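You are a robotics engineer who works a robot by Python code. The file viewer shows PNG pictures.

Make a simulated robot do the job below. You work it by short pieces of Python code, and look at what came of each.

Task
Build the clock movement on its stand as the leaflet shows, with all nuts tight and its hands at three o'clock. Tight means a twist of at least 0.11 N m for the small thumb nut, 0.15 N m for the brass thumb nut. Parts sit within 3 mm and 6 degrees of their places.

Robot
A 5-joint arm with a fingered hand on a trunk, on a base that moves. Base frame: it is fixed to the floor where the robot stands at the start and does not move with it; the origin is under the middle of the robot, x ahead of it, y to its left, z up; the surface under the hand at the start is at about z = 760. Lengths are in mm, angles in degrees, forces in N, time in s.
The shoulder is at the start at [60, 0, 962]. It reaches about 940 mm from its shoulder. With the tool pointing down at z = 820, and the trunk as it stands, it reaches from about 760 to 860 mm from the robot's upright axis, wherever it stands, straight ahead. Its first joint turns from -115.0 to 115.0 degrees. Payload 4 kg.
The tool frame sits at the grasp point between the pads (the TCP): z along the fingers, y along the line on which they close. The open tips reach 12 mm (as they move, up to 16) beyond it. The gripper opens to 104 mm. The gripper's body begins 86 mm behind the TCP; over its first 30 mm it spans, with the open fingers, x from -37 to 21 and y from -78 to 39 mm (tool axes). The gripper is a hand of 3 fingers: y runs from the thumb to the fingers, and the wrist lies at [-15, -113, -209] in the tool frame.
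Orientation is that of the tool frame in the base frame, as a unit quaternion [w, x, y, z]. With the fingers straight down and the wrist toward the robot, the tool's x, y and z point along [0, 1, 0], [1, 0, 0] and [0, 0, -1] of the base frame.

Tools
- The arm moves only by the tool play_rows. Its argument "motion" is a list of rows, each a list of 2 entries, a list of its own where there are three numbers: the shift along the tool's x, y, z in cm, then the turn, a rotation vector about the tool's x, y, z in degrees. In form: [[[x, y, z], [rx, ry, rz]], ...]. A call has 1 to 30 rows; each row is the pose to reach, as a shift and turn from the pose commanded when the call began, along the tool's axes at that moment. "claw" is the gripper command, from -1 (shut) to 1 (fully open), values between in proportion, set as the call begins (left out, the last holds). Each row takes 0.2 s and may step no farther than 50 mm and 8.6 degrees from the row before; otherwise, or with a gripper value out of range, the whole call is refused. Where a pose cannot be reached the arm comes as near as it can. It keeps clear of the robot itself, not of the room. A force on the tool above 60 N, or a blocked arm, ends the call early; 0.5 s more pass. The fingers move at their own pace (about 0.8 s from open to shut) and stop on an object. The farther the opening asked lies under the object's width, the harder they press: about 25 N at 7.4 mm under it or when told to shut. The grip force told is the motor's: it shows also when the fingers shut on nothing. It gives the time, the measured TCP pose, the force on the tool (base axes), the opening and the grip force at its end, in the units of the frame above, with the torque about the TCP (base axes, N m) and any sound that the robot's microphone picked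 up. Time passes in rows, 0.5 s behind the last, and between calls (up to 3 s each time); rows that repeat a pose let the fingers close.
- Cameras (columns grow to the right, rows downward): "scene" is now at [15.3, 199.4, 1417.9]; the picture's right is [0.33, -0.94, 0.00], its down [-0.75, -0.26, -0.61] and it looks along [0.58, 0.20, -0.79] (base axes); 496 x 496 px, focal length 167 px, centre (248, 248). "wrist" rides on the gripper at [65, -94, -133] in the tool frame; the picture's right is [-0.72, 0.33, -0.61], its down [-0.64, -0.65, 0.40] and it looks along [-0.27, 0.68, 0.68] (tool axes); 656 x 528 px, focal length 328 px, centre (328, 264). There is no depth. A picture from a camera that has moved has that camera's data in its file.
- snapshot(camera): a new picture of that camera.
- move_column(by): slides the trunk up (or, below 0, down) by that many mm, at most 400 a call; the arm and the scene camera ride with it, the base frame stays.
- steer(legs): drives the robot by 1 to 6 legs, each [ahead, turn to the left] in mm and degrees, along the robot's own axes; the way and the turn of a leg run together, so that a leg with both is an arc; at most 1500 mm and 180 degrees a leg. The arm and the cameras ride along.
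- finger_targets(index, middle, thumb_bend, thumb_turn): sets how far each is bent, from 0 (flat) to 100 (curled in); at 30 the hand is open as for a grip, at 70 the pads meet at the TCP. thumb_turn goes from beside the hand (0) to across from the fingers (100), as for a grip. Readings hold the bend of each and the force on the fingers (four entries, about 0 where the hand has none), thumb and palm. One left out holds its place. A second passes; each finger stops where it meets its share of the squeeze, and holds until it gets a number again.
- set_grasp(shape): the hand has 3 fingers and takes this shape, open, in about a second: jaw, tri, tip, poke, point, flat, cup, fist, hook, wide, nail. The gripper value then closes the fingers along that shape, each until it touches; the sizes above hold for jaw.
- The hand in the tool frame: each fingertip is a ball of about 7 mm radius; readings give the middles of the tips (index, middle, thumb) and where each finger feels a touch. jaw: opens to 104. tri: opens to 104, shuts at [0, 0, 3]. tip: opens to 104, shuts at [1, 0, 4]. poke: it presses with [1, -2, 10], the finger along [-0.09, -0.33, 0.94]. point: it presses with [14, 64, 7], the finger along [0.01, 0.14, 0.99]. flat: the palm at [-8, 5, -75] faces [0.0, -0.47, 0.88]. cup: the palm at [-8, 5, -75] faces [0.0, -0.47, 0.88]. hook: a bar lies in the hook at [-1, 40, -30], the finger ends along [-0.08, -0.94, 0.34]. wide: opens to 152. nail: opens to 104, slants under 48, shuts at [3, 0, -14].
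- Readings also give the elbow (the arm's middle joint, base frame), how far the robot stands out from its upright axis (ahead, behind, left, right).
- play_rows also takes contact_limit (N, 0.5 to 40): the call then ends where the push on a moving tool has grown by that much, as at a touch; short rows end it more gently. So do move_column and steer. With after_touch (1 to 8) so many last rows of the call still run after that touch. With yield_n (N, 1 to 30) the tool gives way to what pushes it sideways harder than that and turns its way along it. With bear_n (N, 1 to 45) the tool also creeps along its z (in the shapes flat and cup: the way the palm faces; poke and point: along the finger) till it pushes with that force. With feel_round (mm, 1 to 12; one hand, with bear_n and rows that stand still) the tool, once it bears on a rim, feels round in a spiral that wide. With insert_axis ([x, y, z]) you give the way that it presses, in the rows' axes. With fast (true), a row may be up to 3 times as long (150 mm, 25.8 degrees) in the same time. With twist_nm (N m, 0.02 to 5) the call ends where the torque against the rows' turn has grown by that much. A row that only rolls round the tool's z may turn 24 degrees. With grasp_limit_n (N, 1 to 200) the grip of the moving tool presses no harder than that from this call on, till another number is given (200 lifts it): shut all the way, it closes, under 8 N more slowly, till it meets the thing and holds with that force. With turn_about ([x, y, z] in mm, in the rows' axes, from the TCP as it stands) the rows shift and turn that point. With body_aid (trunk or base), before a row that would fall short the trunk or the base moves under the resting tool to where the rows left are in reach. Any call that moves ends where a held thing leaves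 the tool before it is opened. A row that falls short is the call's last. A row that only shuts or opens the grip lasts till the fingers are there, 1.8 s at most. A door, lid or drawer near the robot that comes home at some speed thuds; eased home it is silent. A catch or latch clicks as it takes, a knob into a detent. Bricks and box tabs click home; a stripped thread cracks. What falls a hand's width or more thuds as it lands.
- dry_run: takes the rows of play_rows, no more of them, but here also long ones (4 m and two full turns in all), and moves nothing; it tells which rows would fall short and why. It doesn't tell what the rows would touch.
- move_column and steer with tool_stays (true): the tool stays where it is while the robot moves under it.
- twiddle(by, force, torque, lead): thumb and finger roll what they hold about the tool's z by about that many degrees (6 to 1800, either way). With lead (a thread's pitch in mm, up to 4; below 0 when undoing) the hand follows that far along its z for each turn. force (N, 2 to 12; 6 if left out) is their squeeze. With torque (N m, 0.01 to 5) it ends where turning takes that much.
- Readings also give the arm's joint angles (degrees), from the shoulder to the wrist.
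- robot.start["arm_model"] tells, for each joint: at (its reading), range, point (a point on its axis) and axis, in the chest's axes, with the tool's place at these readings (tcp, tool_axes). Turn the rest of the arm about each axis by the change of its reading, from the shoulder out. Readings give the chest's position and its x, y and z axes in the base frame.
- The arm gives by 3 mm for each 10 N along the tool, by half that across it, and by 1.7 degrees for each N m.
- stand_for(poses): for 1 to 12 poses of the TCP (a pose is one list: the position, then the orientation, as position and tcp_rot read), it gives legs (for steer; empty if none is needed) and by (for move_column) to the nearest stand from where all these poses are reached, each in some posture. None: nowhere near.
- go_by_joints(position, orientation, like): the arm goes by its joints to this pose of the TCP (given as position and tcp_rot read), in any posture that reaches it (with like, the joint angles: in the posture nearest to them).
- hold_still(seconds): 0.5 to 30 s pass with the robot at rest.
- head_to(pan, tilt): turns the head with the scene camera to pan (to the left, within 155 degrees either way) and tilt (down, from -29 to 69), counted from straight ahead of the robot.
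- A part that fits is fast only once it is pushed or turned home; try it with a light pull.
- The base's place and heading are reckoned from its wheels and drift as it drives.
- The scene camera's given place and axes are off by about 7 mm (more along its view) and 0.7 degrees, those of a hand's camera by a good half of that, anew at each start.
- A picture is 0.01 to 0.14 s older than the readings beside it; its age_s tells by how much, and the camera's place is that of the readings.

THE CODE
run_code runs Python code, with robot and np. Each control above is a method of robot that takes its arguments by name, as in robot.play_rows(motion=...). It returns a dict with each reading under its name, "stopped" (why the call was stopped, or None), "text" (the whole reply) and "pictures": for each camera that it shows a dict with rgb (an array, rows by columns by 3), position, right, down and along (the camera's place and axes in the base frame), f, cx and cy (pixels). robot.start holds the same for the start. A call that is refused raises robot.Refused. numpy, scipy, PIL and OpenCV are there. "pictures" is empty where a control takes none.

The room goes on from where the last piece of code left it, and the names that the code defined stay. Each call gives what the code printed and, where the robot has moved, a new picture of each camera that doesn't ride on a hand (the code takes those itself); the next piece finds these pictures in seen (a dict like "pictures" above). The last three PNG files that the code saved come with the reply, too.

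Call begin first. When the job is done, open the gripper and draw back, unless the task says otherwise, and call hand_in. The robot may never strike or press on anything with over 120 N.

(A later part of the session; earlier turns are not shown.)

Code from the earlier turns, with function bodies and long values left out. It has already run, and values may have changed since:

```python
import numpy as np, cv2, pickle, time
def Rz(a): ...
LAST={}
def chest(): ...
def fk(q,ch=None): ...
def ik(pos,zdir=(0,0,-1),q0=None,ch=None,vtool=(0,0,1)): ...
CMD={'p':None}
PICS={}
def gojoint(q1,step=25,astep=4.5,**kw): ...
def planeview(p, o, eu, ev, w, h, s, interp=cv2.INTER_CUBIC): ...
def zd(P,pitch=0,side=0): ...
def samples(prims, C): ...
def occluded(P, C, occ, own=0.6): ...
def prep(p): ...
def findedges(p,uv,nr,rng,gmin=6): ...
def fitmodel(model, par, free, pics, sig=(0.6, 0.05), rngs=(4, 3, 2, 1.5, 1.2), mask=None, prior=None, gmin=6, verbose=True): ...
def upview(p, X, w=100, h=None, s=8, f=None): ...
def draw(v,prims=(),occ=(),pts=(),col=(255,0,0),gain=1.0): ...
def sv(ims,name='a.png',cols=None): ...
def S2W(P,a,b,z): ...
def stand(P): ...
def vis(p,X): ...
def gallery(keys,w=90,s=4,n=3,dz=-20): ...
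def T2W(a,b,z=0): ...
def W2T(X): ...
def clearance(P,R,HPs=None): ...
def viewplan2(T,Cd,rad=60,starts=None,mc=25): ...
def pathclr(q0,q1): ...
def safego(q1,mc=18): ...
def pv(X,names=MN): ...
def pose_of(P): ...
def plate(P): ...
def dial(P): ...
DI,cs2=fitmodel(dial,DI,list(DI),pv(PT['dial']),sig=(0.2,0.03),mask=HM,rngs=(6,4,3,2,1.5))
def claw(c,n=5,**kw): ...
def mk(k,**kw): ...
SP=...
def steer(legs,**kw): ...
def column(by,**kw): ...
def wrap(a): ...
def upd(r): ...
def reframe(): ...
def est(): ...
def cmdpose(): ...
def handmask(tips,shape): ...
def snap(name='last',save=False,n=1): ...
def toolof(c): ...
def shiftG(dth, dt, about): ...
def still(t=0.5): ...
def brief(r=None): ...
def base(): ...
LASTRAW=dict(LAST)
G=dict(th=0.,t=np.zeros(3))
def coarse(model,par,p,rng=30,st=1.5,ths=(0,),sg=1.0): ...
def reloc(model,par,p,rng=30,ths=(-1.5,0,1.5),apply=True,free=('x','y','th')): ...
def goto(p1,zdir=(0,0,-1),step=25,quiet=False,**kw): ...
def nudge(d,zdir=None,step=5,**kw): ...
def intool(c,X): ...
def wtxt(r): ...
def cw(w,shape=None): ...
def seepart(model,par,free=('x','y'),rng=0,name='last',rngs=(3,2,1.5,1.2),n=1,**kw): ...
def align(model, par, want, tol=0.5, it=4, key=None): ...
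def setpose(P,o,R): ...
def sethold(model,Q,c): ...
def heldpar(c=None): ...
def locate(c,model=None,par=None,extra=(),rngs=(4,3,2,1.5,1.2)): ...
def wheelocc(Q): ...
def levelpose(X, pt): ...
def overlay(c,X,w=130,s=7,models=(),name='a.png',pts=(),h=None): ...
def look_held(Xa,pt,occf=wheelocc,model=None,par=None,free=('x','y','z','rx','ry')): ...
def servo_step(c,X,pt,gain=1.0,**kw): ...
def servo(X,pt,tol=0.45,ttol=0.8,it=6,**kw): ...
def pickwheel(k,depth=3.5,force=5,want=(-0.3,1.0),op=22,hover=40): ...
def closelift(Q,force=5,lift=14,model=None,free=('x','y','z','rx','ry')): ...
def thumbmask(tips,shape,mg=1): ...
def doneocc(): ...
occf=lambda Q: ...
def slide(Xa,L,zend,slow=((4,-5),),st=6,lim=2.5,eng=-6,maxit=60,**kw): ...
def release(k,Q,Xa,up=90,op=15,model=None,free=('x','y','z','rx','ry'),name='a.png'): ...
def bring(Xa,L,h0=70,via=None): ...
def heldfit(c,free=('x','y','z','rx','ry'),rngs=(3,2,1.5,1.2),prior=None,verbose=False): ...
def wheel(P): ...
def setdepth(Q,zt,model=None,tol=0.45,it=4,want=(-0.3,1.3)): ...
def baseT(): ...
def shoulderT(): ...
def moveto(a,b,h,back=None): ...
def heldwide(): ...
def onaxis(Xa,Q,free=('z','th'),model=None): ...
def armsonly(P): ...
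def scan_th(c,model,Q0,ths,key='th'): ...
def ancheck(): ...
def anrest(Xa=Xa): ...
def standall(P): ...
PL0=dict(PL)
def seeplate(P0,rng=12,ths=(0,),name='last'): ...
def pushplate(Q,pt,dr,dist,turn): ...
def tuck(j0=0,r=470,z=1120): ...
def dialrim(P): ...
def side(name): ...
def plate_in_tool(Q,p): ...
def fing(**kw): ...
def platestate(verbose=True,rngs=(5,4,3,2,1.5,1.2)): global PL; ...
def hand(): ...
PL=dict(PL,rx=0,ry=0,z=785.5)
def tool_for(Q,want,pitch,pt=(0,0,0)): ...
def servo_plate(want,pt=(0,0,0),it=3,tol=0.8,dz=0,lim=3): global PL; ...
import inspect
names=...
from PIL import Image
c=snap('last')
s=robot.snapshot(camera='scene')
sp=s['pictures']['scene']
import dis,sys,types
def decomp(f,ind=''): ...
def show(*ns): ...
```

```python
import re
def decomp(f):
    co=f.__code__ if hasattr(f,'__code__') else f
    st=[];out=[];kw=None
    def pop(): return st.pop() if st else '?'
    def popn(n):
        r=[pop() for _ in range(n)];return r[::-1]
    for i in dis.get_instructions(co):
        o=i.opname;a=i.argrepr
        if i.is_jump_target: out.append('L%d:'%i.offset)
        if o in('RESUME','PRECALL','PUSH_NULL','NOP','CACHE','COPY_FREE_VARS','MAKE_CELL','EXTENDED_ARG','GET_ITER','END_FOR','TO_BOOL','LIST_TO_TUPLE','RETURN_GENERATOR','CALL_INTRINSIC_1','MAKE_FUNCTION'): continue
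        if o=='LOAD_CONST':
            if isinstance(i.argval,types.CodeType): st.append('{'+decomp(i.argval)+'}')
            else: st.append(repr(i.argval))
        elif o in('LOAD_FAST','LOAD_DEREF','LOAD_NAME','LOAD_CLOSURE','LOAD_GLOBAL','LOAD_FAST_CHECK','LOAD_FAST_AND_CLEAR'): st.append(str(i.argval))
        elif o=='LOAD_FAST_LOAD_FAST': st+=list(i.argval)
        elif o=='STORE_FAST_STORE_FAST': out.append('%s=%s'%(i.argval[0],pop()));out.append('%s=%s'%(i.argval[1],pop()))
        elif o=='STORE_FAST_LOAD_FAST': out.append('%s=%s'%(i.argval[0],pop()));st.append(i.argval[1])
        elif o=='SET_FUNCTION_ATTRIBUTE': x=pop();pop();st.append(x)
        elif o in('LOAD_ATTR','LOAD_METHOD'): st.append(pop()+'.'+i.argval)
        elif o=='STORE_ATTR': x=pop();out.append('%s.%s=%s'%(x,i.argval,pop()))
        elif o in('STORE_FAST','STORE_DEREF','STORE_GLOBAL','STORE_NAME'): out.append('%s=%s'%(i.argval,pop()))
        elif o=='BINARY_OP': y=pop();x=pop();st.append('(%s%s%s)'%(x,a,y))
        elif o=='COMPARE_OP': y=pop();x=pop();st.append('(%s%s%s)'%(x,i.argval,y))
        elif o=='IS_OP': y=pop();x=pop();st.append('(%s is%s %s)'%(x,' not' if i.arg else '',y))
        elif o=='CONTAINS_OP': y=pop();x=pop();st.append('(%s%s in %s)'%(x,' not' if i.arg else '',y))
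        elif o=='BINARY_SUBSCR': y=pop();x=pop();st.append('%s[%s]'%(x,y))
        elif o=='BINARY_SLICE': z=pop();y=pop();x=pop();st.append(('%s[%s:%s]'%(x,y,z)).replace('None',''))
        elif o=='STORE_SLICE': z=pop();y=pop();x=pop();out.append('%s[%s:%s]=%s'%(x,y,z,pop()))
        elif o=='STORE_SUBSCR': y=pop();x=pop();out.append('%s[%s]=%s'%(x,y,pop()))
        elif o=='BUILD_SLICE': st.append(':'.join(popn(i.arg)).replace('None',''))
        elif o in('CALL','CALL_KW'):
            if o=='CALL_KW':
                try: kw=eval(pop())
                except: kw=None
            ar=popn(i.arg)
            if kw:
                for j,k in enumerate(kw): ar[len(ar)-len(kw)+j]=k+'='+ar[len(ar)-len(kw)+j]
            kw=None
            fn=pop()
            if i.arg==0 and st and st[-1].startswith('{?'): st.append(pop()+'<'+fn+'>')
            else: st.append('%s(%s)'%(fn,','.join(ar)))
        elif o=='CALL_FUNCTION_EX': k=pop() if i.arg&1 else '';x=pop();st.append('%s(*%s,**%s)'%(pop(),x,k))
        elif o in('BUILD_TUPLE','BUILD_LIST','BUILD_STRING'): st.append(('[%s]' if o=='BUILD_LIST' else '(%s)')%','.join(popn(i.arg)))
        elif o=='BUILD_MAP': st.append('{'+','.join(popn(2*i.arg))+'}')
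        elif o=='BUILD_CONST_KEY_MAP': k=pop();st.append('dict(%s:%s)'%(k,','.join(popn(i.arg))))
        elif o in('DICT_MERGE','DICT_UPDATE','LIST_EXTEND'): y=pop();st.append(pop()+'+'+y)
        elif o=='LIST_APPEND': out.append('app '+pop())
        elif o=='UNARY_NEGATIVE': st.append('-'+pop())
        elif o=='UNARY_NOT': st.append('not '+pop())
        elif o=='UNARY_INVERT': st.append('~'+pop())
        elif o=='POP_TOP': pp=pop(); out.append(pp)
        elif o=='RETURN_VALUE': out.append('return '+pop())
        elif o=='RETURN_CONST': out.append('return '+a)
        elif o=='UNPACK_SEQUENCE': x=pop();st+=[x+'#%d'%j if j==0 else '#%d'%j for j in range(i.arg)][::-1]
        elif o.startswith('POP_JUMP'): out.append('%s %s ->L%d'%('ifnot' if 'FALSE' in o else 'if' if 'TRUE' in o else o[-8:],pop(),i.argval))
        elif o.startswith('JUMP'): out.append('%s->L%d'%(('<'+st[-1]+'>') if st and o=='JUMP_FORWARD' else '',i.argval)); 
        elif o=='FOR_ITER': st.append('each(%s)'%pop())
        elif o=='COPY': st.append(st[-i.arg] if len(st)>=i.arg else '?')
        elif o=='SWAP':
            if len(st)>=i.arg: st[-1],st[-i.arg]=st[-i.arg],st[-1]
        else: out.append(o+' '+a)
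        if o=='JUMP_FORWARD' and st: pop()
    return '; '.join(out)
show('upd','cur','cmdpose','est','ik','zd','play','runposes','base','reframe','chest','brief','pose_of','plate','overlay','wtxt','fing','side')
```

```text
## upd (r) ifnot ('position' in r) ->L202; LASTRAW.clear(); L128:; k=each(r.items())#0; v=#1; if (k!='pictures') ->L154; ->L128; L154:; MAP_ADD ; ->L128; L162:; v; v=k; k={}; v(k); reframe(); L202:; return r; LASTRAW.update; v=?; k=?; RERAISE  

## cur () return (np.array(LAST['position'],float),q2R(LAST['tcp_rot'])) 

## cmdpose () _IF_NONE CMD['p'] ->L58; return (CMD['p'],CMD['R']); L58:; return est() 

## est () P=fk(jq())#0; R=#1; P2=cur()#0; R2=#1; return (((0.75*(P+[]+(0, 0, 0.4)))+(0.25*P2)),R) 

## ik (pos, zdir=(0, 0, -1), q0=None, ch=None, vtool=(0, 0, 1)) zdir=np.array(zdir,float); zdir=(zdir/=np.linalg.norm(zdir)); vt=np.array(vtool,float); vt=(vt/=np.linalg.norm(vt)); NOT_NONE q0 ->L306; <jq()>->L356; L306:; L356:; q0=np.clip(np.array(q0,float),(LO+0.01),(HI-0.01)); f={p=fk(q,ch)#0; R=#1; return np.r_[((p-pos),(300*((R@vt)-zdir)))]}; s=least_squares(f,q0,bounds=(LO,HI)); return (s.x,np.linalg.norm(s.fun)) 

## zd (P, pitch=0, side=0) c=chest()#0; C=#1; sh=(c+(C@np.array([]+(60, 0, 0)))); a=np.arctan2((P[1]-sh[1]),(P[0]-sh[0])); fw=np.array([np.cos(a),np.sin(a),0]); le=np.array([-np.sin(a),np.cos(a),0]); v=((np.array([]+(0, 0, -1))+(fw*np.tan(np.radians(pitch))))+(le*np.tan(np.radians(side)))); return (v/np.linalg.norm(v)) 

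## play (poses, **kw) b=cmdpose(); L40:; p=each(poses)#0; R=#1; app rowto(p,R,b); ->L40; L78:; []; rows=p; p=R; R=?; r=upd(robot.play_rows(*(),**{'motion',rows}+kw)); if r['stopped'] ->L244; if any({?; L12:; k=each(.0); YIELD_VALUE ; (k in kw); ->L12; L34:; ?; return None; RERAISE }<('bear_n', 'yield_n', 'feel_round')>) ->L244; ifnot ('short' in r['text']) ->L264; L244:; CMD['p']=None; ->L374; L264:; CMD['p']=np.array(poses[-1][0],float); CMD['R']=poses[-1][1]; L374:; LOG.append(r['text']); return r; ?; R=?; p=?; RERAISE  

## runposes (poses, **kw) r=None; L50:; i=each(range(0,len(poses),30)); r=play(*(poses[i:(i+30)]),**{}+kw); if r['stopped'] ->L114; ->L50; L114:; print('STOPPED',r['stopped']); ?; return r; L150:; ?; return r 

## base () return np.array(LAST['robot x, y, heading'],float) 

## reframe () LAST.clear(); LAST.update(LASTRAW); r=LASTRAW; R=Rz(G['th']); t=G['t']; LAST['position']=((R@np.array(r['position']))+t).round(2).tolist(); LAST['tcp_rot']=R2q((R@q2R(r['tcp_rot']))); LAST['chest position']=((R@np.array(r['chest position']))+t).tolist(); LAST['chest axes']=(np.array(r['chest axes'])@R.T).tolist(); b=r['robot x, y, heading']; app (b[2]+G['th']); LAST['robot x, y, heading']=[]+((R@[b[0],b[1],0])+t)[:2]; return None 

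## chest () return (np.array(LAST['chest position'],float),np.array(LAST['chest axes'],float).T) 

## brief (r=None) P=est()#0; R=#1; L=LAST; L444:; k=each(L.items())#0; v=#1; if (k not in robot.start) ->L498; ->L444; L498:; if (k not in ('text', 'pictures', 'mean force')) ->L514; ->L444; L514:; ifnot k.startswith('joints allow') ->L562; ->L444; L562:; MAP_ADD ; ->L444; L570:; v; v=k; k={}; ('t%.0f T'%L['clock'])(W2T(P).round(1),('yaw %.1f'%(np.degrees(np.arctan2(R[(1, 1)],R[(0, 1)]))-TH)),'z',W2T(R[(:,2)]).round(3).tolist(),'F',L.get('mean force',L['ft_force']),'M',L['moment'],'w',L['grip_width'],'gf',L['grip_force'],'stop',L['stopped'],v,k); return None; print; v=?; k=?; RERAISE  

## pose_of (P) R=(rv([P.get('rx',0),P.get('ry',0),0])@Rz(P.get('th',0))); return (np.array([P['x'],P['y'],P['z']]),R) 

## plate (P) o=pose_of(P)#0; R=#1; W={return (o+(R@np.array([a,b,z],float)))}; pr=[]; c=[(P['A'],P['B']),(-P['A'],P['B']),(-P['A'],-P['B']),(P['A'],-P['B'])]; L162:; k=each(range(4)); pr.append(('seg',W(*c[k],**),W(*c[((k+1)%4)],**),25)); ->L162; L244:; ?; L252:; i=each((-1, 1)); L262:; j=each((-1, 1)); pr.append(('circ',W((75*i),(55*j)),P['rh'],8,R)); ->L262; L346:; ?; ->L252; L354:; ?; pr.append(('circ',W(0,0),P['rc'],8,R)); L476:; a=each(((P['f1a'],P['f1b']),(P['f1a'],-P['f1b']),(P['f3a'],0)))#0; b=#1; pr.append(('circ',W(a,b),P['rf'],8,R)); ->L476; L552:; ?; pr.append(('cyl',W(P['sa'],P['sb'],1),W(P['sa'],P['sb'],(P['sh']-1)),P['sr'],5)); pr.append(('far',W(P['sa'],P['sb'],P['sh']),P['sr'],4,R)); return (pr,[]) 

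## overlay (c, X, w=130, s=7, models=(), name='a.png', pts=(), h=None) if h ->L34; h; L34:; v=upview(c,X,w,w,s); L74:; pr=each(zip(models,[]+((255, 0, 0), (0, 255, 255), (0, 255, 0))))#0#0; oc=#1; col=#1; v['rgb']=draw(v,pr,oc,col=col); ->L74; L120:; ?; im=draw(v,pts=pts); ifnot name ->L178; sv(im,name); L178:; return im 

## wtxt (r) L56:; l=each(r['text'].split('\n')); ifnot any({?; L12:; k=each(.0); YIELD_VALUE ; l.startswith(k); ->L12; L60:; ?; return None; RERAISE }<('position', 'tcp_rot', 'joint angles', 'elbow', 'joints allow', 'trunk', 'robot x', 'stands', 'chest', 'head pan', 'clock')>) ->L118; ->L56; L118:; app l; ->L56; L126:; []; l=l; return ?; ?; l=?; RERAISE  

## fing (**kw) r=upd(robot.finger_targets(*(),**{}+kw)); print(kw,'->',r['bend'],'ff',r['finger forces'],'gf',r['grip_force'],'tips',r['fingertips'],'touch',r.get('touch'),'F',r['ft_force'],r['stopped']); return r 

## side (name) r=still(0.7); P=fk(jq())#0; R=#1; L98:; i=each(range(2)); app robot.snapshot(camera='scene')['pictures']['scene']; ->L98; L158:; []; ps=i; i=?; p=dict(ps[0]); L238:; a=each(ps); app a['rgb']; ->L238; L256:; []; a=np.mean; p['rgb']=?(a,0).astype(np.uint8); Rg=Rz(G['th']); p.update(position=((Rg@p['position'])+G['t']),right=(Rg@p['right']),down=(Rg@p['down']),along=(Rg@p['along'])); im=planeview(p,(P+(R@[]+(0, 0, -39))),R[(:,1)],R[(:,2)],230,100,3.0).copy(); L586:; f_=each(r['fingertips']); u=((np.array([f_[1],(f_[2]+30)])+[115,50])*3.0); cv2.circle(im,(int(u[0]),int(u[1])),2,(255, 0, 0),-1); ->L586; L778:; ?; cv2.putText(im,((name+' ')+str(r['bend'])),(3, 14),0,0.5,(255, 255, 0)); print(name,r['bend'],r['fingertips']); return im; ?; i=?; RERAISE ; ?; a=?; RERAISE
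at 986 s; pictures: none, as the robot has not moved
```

```python
c0,C0=chest()
print(W2T(c0),shoulderT(),baseT())
for cz in (1090,1040,1000,970):
  for z in (790,850,930):
    best=None
    for D in range(820,500,-10):
        ch=(np.array([0,0,cz]),np.eye(3))
        X=np.array([60+D,0,z]); zz=np.array([np.tan(np.radians(-9)),0,-1])
        q,e=ik(X,zz,q0=[0,44,80,16,0],ch=ch)
        if e<0.3 and q[2]>12: best=(D,q.round(0));break
    print(cz,z,best)
o,R=pose_of(PL)
print('stud',W2T(o+R@[0,33.1,0]),'b dir',np.degrees(np.arctan2(*W2T(R[:,1])[1::-1])))
show('handmask','clearance','fitmodel','coarse','standall')
```

```text
[ 189.99 -206.44 1089.8 ] [ 249.97 -207.77 1089.8 ] [ 187.84 -205.88   -1.16]
1090 790 (770, array([ 1., 84., 24., 44., -0.]))
1090 850 (770, array([ 1., 77., 29., 47., -0.]))
1090 930 (770, array([ 1., 72., 25., 55., -0.]))
1040 790 (770, array([ 1., 78., 29., 46., -0.]))
1040 850 (770, array([ 1., 73., 28., 51., -0.]))
1040 930 (760, array([ 1., 65., 30., 57., -0.]))
1000 790 (770, array([ 1., 74., 29., 49., -0.]))
1000 850 (770, array([ 1., 72., 24., 57., -0.]))
1000 930 (760, array([ 1., 70., 15., 67., -0.]))
970 790 (770, array([ 1., 72., 27., 52., -0.]))
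970 850 (770, array([ 1., 75., 12., 65., -0.]))
970 930 (750, array([ 1., 63., 22., 67., -0.]))
stud [751.36 396.24 785.5 ] b dir 44.96706269477919
## handmask (tips, shape) m=np.full((528, 656),255,np.uint8); c=mkcam(CAMt2,CAMR2); cv2.fillPoly(m,[np.array([]+((400, 205), (428, 178), (656, 220), (656, 528), (600, 528), (470, 362), (375, 402), (328, 365), (345, 300), (385, 265)))],0); cap={L50:; t=each(np.linspace(0,1,12)); X=((np.array(A)*(1-t))+(np.array(B)*t)); u=proj(c,X); cv2.circle(m,(int(u[0]),int(u[1])),int((((((r0*(1-t))+(r1*t))*327.5)/((X-CAMt2)@CAMR2[(:,2)]))+3)),0,-1); ->L50; L390:; ?; return None}; L238:; a=each(tips); app np.array(a,float); ->L238; L300:; []; a=a; i=?#0; mi=#1; t=#2; ifnot (shape=='nail') ->L442; ip=np.array([t[0],(t[1]-24),-21]); mc=np.array([]+(0, -40, -54.0)); ->L592; L442:; ip=np.array([t[0],((0.62*t[1])-19),(t[2]-23)]); mc=np.array([0,((0.25*t[1])-32),-54.0]); L592:; cap(t,ip,8.5,10.5); cap(ip,mc,10.5,12); L652:; f=each(((i,12,0),(mi,-11,12)))#0; x=#1; dy=#2; ifnot (shape=='nail') ->L776; <16>->L778; L776:; L778:; pip=np.array([((f[0]+x)/2),((((0.4*max(f[1],5))+24)+dy)+0),-42.0]); cap(f,pip,8,10.5); cap(pip,[x,(29+(dy/2)),-88],10.5,11); ->L652; L856:; ?; m[None:3]=0; m[-3:None]=0; m[(:,:3)]=0; m[(:,-3:)]=0; return m; ?; a=?; RERAISE  

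## clearance (P, R, HPs=None) NOT_NONE HPs ->L20; <HP>->L22; L20:; L22:; H=(P+(HPs@R.T)); Tt=W2T(H); m=1000000000.0; L92:; a0=each(BOX)#0; a1=#1; b0=#2; b1=#3; z=#4; d=np.c_[(np.maximum((a0-Tt[(:,0)]),(Tt[(:,0)]-a1)),np.maximum((b0-Tt[(:,1)]),(Tt[(:,1)]-b1)),(Tt[(:,2)]-z))]; dd=(np.linalg.norm(np.maximum(d,0),axis=1)+np.minimum(d.max(1),0)); m=min(m,dd.min()); ->L92; L556:; ?; d=np.c_[(((H-Lc)@Ln),(abs(((H-Lc)@Lri))-210),(H[(:,2)]-1025))]; dd=(np.linalg.norm(np.maximum(d,0),axis=1)+np.minimum(d.max(1),0)); return min(m,dd.min()) 

## fitmodel (model, par, free, pics, sig=(0.6, 0.05), rngs=(4, 3, 2, 1.5, 1.2), mask=None, prior=None, gmin=6, verbose=True) par=dict(par); n=len(pics); nf=len(free); L130:; k=each(free); app par[k]; ->L130; L150:; []; k=np.r_; ifnot sig ->L212; <(6*n)>->L214; L212:; L214:; x=?[(k,np.zeros(0))].astype(float); x0=x.copy(); get={pp=dict(par); pp.update(zip(free,x[:nf])); pr=model(pp)#0; oc=#1; L142:; i=each(enumerate(pics))#0; p=#1; ifnot sig ->L224; <pert(p,x[(nf+(6*i)):((nf+(6*i))+6)])>->L226; L224:; L226:; app p; ->L142; L232:; []; p=oc; i=p; return (?,pp,pr,i); ?; p=?; i=?; RERAISE }; L324:; p=each(pics); prep(p); ->L324; L356:; ?; L364:; rng=each(rngs); pp=get(x)#0; pr=#1; oc=#2; cs=#3; data=[]; L406:; c=each(cs); P=samples(pr,c['position'])#0; T=#1; I=#2; uv=proj(c,P); t=(proj(c,(P+(0.1*T)))-uv); t=(t/=(np.linalg.norm(t,axis=1,keepdims=True)+1e-12)); nr=np.c_[(-t[(:,1)],t[(:,0)])]; ok=((((((uv[(:,0)]>4)&(uv[(:,0)]<651))&(uv[(:,1)]>4))&(uv[(:,1)]<523))&(((P-c['position'])@c['along'])>20))&~occluded(P,c['position'],oc)); m=c.get('mask',mask); _IF_NONE m ->L1094; ok=(ok&=(m[(np.clip(uv[(:,1)].astype(int),0,527),np.clip(uv[(:,0)].astype(int),0,655))]>0)); L1094:; e=findedges(c,np.where(ok[(:,None)],uv,100.0),nr,rng,gmin)#0; k=#1; ok=(ok&=k); data.append((ok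,e[ok],nr[ok],I[ok])); ->L406; L1260:; ?; res={pp=get(x)#0; pr=#1; oc=#2; cs=#3; L98:; c=each(zip(cs,data))#0; ok=#1#0; e=#1; nr=#2; I=#3; app ((proj(c,samples(pr,c['position'])[0][ok])-e)*nr).sum(1); ->L98; L222:; []; I=np.concatenate; nr=e; e=ok; ok=c; c=I; return ?(nr); ?; I=?; nr=?; e=?; ok=?; c=?; RERAISE }; L1322:; k=each(free); if prior ->L1350; prior; L1350:; app (1/{}.get(k,20.0)); ->L1322; L1392:; []; k=np.r_; ifnot sig ->L1530; <np.tile((1/np.r_[(([sig[0]]*3),([sig[1]]*3))]),n)>->L1532; L1530:; L1532:; pw=?[(k,[])]; r=res(x); L1636:; j=each(range(len(x))); app ((res((x+(0.001*np.eye(len(x))[j])))-r)/0.001); ->L1636; L1748:; []; j=np.array; J=?(j).T; dx=np.zeros(len(x)); L1868:; it=each(range(8)); ifnot it ->L1916; <(rng*0.25)>->L1918; L1916:; L1918:; w=((1/(1+(((r+(J@dx))/rng)**2)))/0.25); A=(((J.T*w)@J)+np.diag((pw**2))); dx=np.linalg.solve(A,((-(J.T*w)@r)-((pw**2)*(x-x0)))); ->L1868; L2154:; ?; x=(x+dx); ->L364; L2174:; ?; pp=get(x)#0; pr=#1; oc=#2; cs=#3; r=res(x); sd=np.sqrt(np.diag(np.linalg.inv(A))); ifnot verbose ->L2636; print('n',len(r),('med %.2f'%np.median(abs(r))),' '.join({?; L12:; k=each(.0)#0; s_=#1; YIELD_VALUE ; ('%s=%.2f(%.2f)'%(k,pp[k],s_)); ->L12; L52:; ?; return None; RERAISE }<zip(free,sd)>)); ifnot sig ->L2636; ifnot (verbose>1) ->L2636; print(x[nf:].reshape(-1,6)); L2636:; fitmodel.data=data; fitmodel.sd=dict(zip(free,sd)); fitmodel.med=np.median(abs(r)); return (pp,cs); ?; k=?; RERAISE ; ?; k=?; RERAISE ; ?; j=?; RERAISE  

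## coarse (model, par, p, rng=30, st=1.5, ths=(0,), sg=1.0) g=cv2.GaussianBlur(p['rgb'].astype(np.float32),(0, 0),sg); gx=(cv2.Sobel(g,-1,1,0)/8); gy=(cv2.Sobel(g,-1,0,1)/8); m=(p.get('mask',HM)>0); best=(-1,); L278:; th=each(ths); pp=dict(par); pp['th']=(pp.get('th',0)+th); pr=model(pp)#0; oc=#1; P=samples(pr,p['position'])#0; T=#1; I=#2; k=(~occluded(P,p['position'],oc)&(((P-p['position'])@p['along'])>30)); P=P[k]; T=T[k]; t=(proj(p,(P+(0.1*T)))-proj(p,P)); t=(t/=(np.linalg.norm(t,axis=1,keepdims=True)+1e-12)); d=np.arange(-rng,(rng+0.01),st); L736:; a=each(d); L748:; b=each(d); app [a,b,0]; ->L748; L768:; []; ->L736; L776:; a; b=b; a=np.array; D=?(?); uv=proj(p,(P[None]+D[(:,None)])); u=np.clip(uv[(Ellipsis, 0)].astype(int),0,655); v=np.clip(uv[(Ellipsis, 1)].astype(int),0,527); a=np.linalg.norm(((gx[(v,u)]*-t[(None,:,1:)])+(gy[(v,u)]*t[(None,:,:1)])),axis=2); b=np.linalg.norm(((gx[(v,u)]*t[(None,:,:1)])+(gy[(v,u)]*t[(None,:,1:)])),axis=2); sc=(np.sqrt(np.clip((a-b),0,30))*m[(v,u)]).sum(1); j=sc.argmax(); if (sc[j]>best[0]) ->L1502; ->L278; L1502:; best=(sc[j],D[j],th); ->L278; L1530:; ?; pp=dict(par); pp['x']=(pp['x']+=best[1][0]); pp['y']=(pp['y']+=best[1][1]); pp['th']=(pp.get('th',0)+best[2]); return pp; ?; b=?; a=?; RERAISE  

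## standall (P) pr=stand(P)#0; oc=#1; return (pr,(list(oc)+doneocc()))
at 986 s; pictures: none, as the robot has not moved
```

```python
for s_ in (-5,5):
    X=T2W(700,-208,850); q,e=ik(X,zd(X,-9,s_)); R=fk(q)[1]
    print(s_,q.round(1),'yaw',np.degrees(np.arctan2(*W2T(R[:,1])[1::-1])),'x axis',W2T(R[:,0]))
tuck(0)
def scenepic(pan_,tilt_):
    upd(robot.head_to(pan=pan_,tilt=tilt_)); still(0.5)
    p_=dict(robot.snapshot(camera='scene')['pictures']['scene'])
    Rg=Rz(G['th']); p_.update(position=Rg@p_['position']+G['t'],right=Rg@p_['right'],down=Rg@p_['down'],along=Rg@p_['along'])
    return p_
SC=[scenepic(-70,50),scenepic(-130,50)]
def floorview(p_,ac,bc,w=2000,s=0.4,z=0):
    im=planeview(p_,T2W(ac,bc,z),T2W(0,-1,0),T2W(-1,0,0),w,w,s).copy()
    for a in range(-1500,2001,250):
        v=int((ac-a+w/2)*s)
        if 0<=v<w*s: cv2.line(im,(0,v),(8,v),(255,255,0),1); cv2.putText(im,str(a),(10,v+4),0,0.4,(255,255,0))
    for b in range(-2500,1501,250):
        u=int((bc-b+w/2)*s)
        if 0<=u<w*s: cv2.line(im,(u,0),(u,8),(255,255,0),1); cv2.putText(im,str(b),(u-15,20),0,0.4,(255,255,0))
    return im
sv([cv2.resize(p_['rgb'],(744,744),interpolation=cv2.INTER_CUBIC) for p_ in SC],'a.png')
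sv([floorview(p_,200,-900) for p_ in SC],'b.png')
brief()
```

```text
-5 [ -0.   26.3 127.7  -1.7  -8.5] yaw 5.647252432132743 x axis [-0.11  0.99 -0.07]
5 [  1.2  26.2 128.3  -2.    7.6] yaw -8.647055758888657 x axis [0.16 0.99 0.06]
t998 T [ 720.1 -205.1 1116.7] yaw -1.3 z [-0.002, -0.002, -1.0] F [-0.29, -0.14, 0.58] M [0.0, -0.01, 0.0] w 52.1 gf 0.0 stop None {}
at 998 s; pictures: scene, a.png, b.png
```

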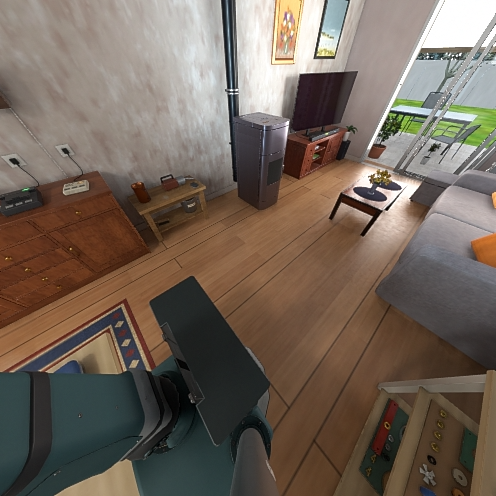

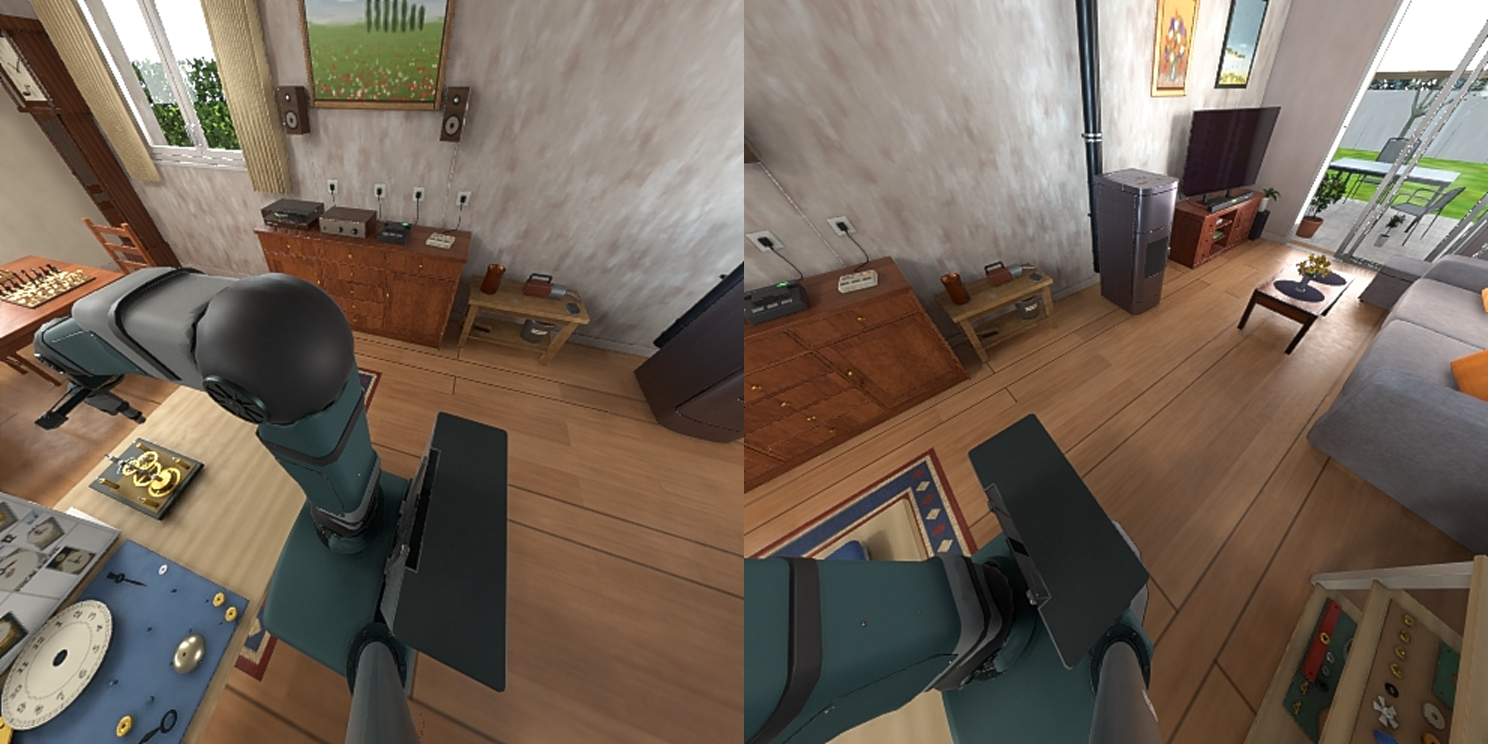

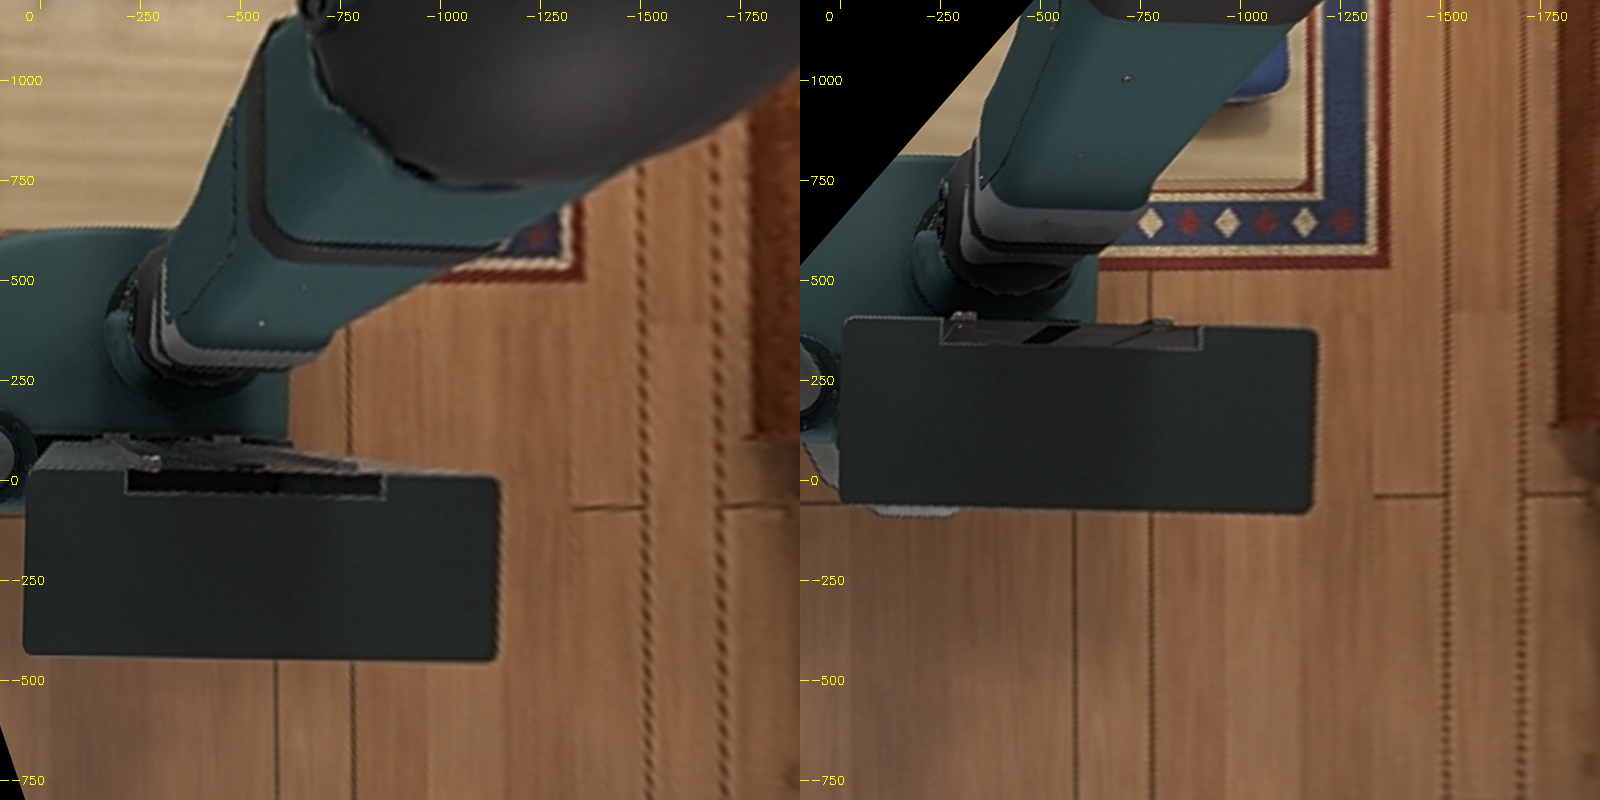

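```python
t0=LAST['clock']
steer([[-130,0]])
print(LAST['clock']-t0)
steer([[0,wrap(-75-baseT()[2])]])
print(baseT(),LAST['clock']-t0,LAST['stands out'])
steer([[950,0]])
print(baseT(),LAST['clock']-t0)
steer([[0,wrap(0-baseT()[2])]])
print(baseT(),LAST['clock']-t0)
SC=[scenepic(45,55),scenepic(70,62)]
sv([cv2.resize(p_['rgb'],(744,744),interpolation=cv2.INTER_CUBIC) for p_ in SC],'a.png')
sv([floorview(SC[0],700,-700,1400,0.55),floorview(SC[0],700,-700,1400,0.55,z=760)],'b.png')
```

```text
base [133.8, -157.2, 21.2] None
1.5
base [134.9, -160.7, -49.3] None
[  62.47 -202.09  -71.76] 5.2000000000000455 [596.0, 286.0, 326.0, 326.0]
base [729.1, -849.0, -48.0] None
[  348.6  -1065.2    -70.46] 10.700000000000045
base [729.1, -848.4, 19.5] None
[  348.83 -1064.65    -2.96] 14.200000000000045
at 1018 s; pictures: scene, a.png, b.png
```

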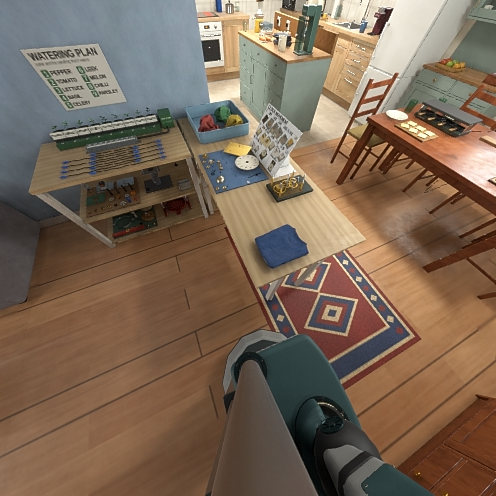

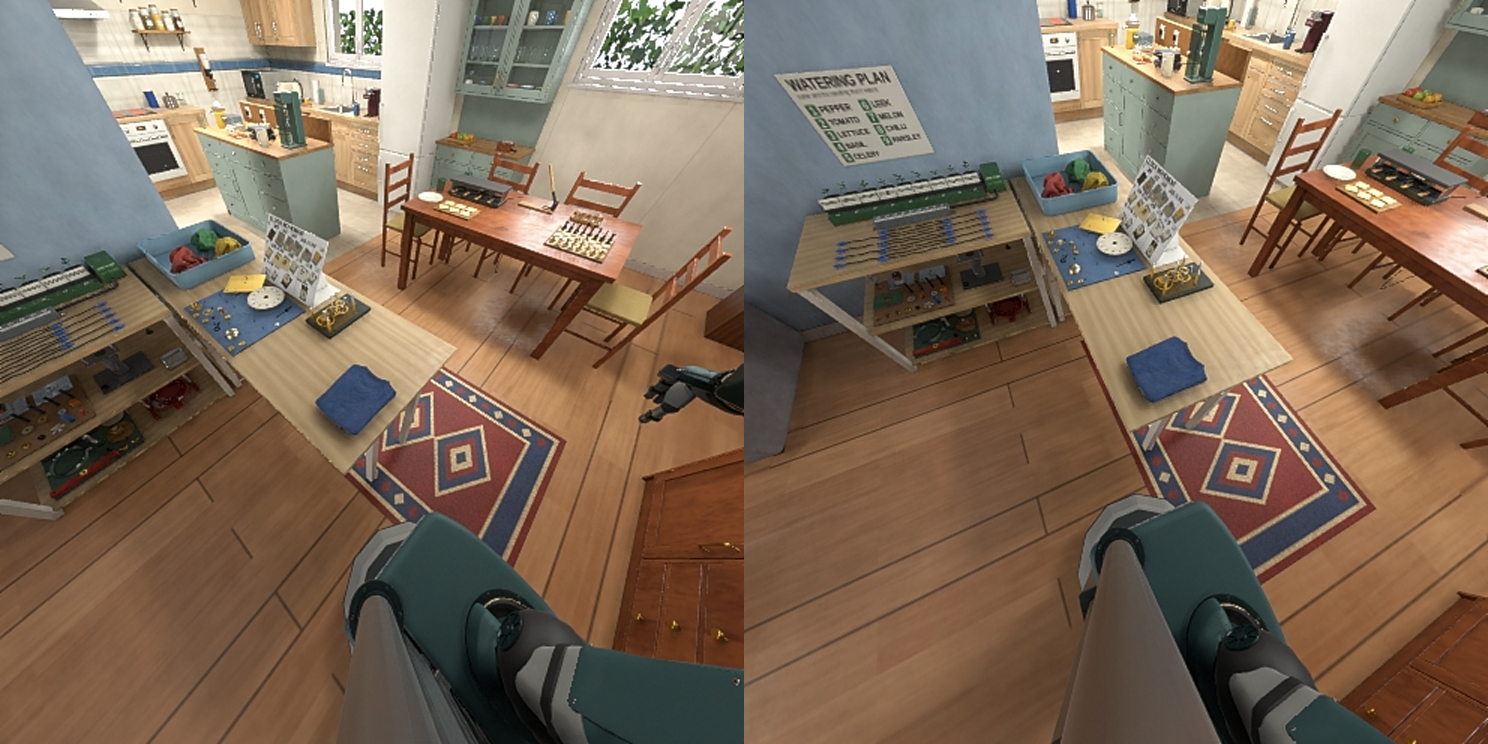

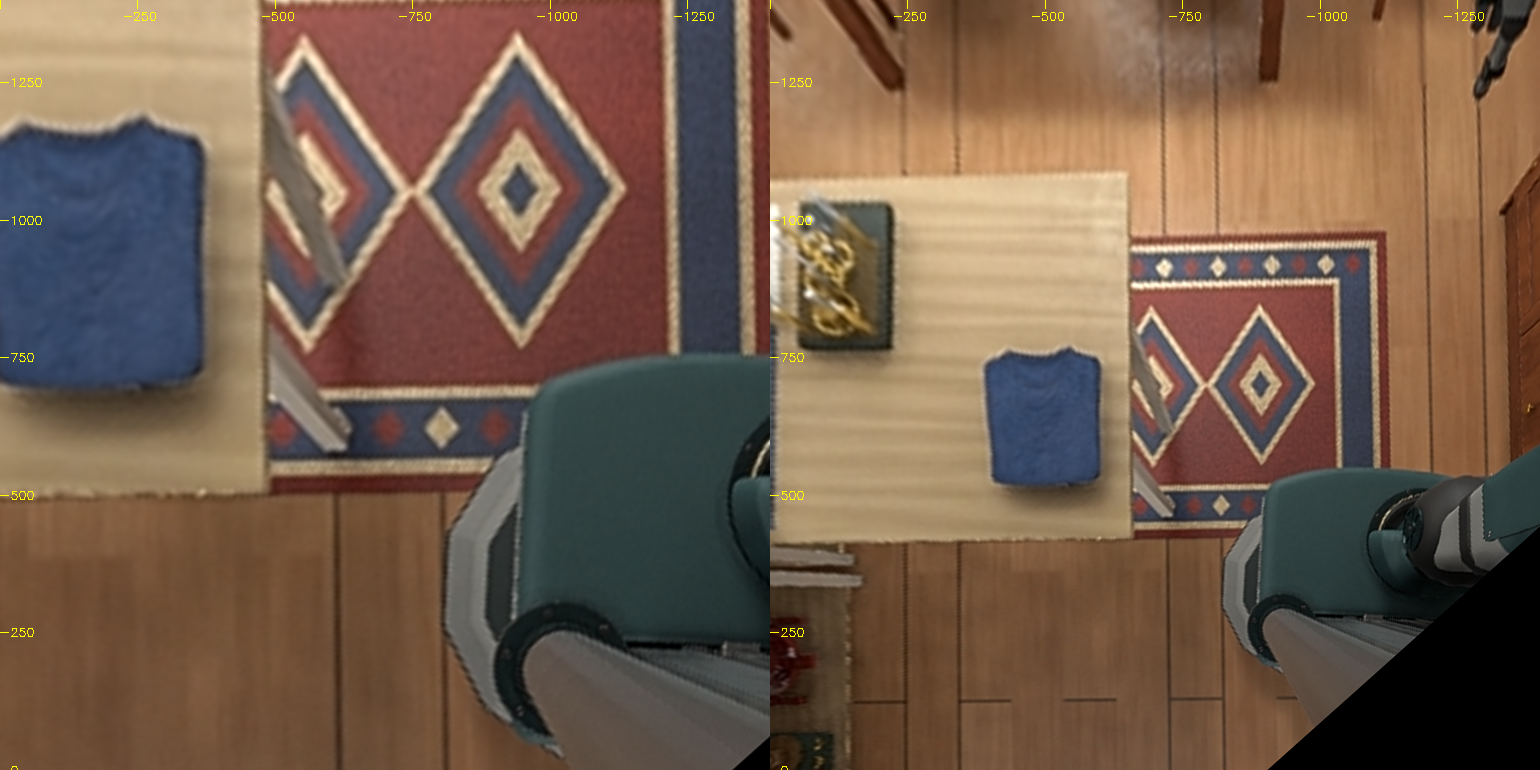

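```python
t0=LAST['clock']
steer([[395,0]]); print(baseT(),LAST['clock']-t0)
steer([[0,wrap(90-baseT()[2])]]); print(baseT(),LAST['clock']-t0)
steer([[0,wrap(90-baseT()[2])]]); print(baseT(),LAST['clock']-t0)
SC=[scenepic(-15,65)]
sv([cv2.resize(p_['rgb'],(992,992),interpolation=cv2.INTER_CUBIC) for p_ in SC],'a.png')
sv([floorview(SC[0],700,-700,1400,0.55),floorview(SC[0],700,-700,1400,0.55,z=760)],'b.png')
print(W2T(SC[0]['position']),LAST['stands out'])
```

```text
base [1094.0, -719.1, 20.4] None
[  735.45 -1084.58    -2.06] 2.800000000000068
base [1088.3, -720.5, 109.7] None
[  729.64 -1083.7     87.24] 7.000000000000114
base [1093.0, -720.1, 112.4] None
[  734.14 -1085.12    89.94] 7.899999999999977
[  577.59 -1082.18  1536.2 ] [596.0, 286.0, 326.0, 326.0]
at 1028 s; pictures: scene, a.png, b.png
```

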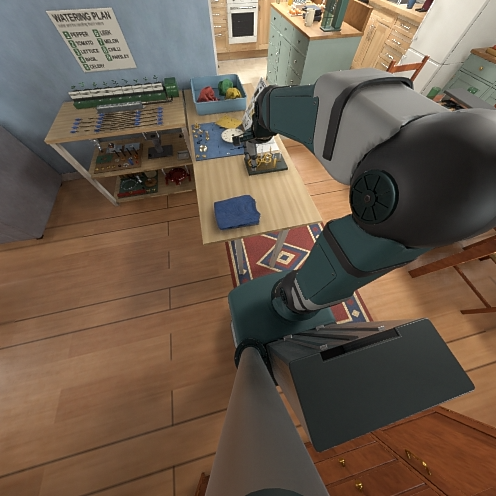

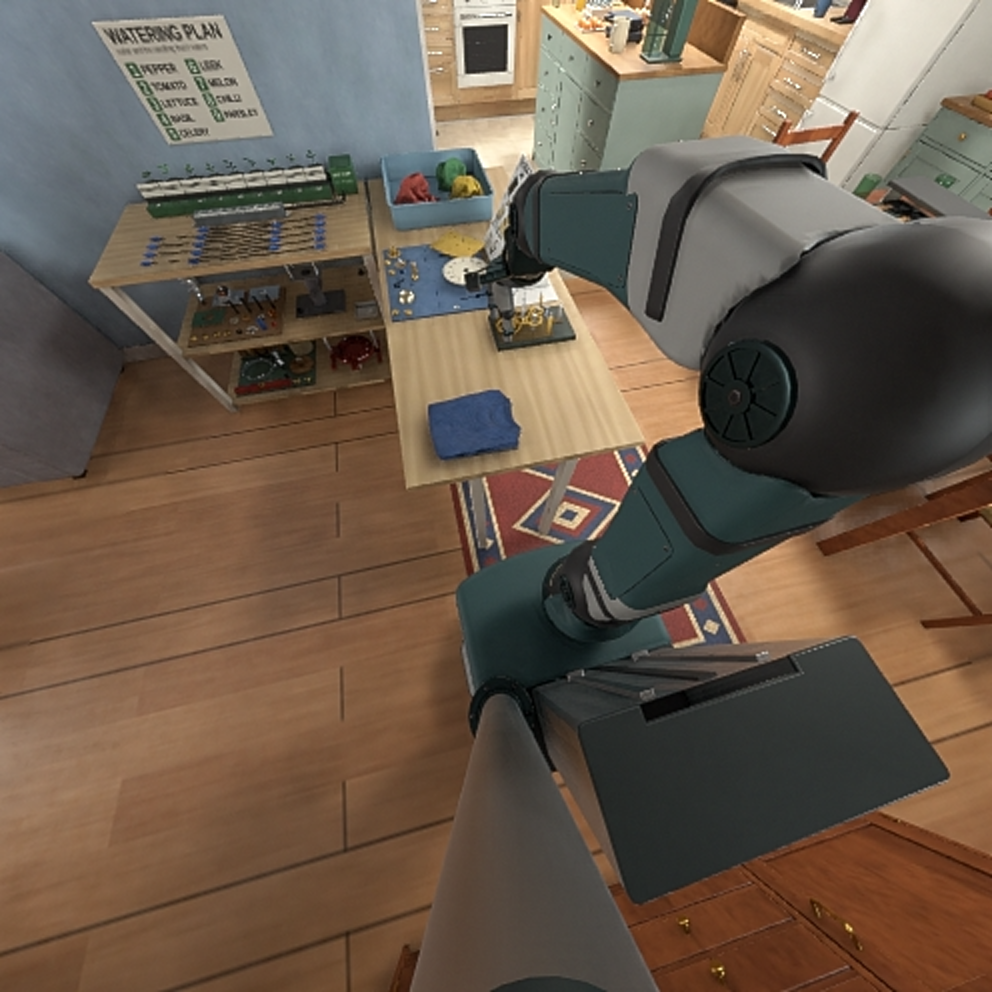

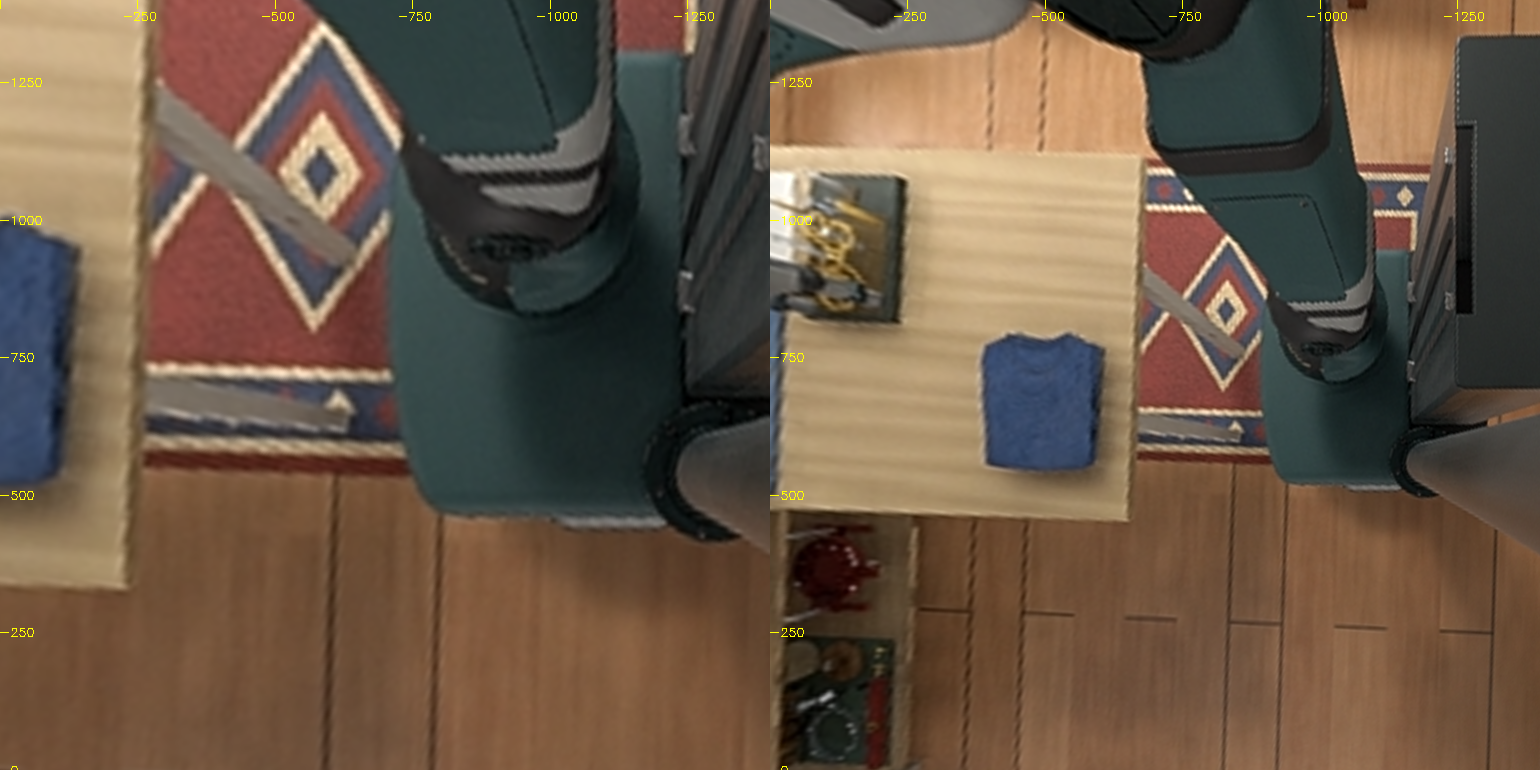

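```python
shiftG(2.0,T2W(-55,12,0),T2W(945,-155,0))
print(baseT())
CMD['p']=None
X=T2W(800,-330,1000); q,e=ik(X,zd(X,10)); print(q,e)
gojoint(q); still(); p=snap()
Q=reloc(standall,SP,p,rng=45,ths=(-3,-1.5,0,1.5,3))
print(baseT(),shoulderT(),fitmodel.med)
overlay(p,S2W(SP,20,0,820),330,3,[standall(SP)],'a.png')
Image.fromarray(p['rgb']).save('b.png')
```

```text
[  711.69 -1080.01    91.94]
[10.61 35.86 87.44  9.71  0.38] 0.01353493837496643
n 295 med 0.22 x=835.37(0.06) y=241.17(0.12) th=22.98(0.06)
shift [ -0.4  -28.11   0.  ] 0.56
[  720.58 -1109.5     92.49] [  718.54 -1048.05  1096.5 ] 0.2160093844932124
at 1032 s; pictures: scene, a.png, b.png
```

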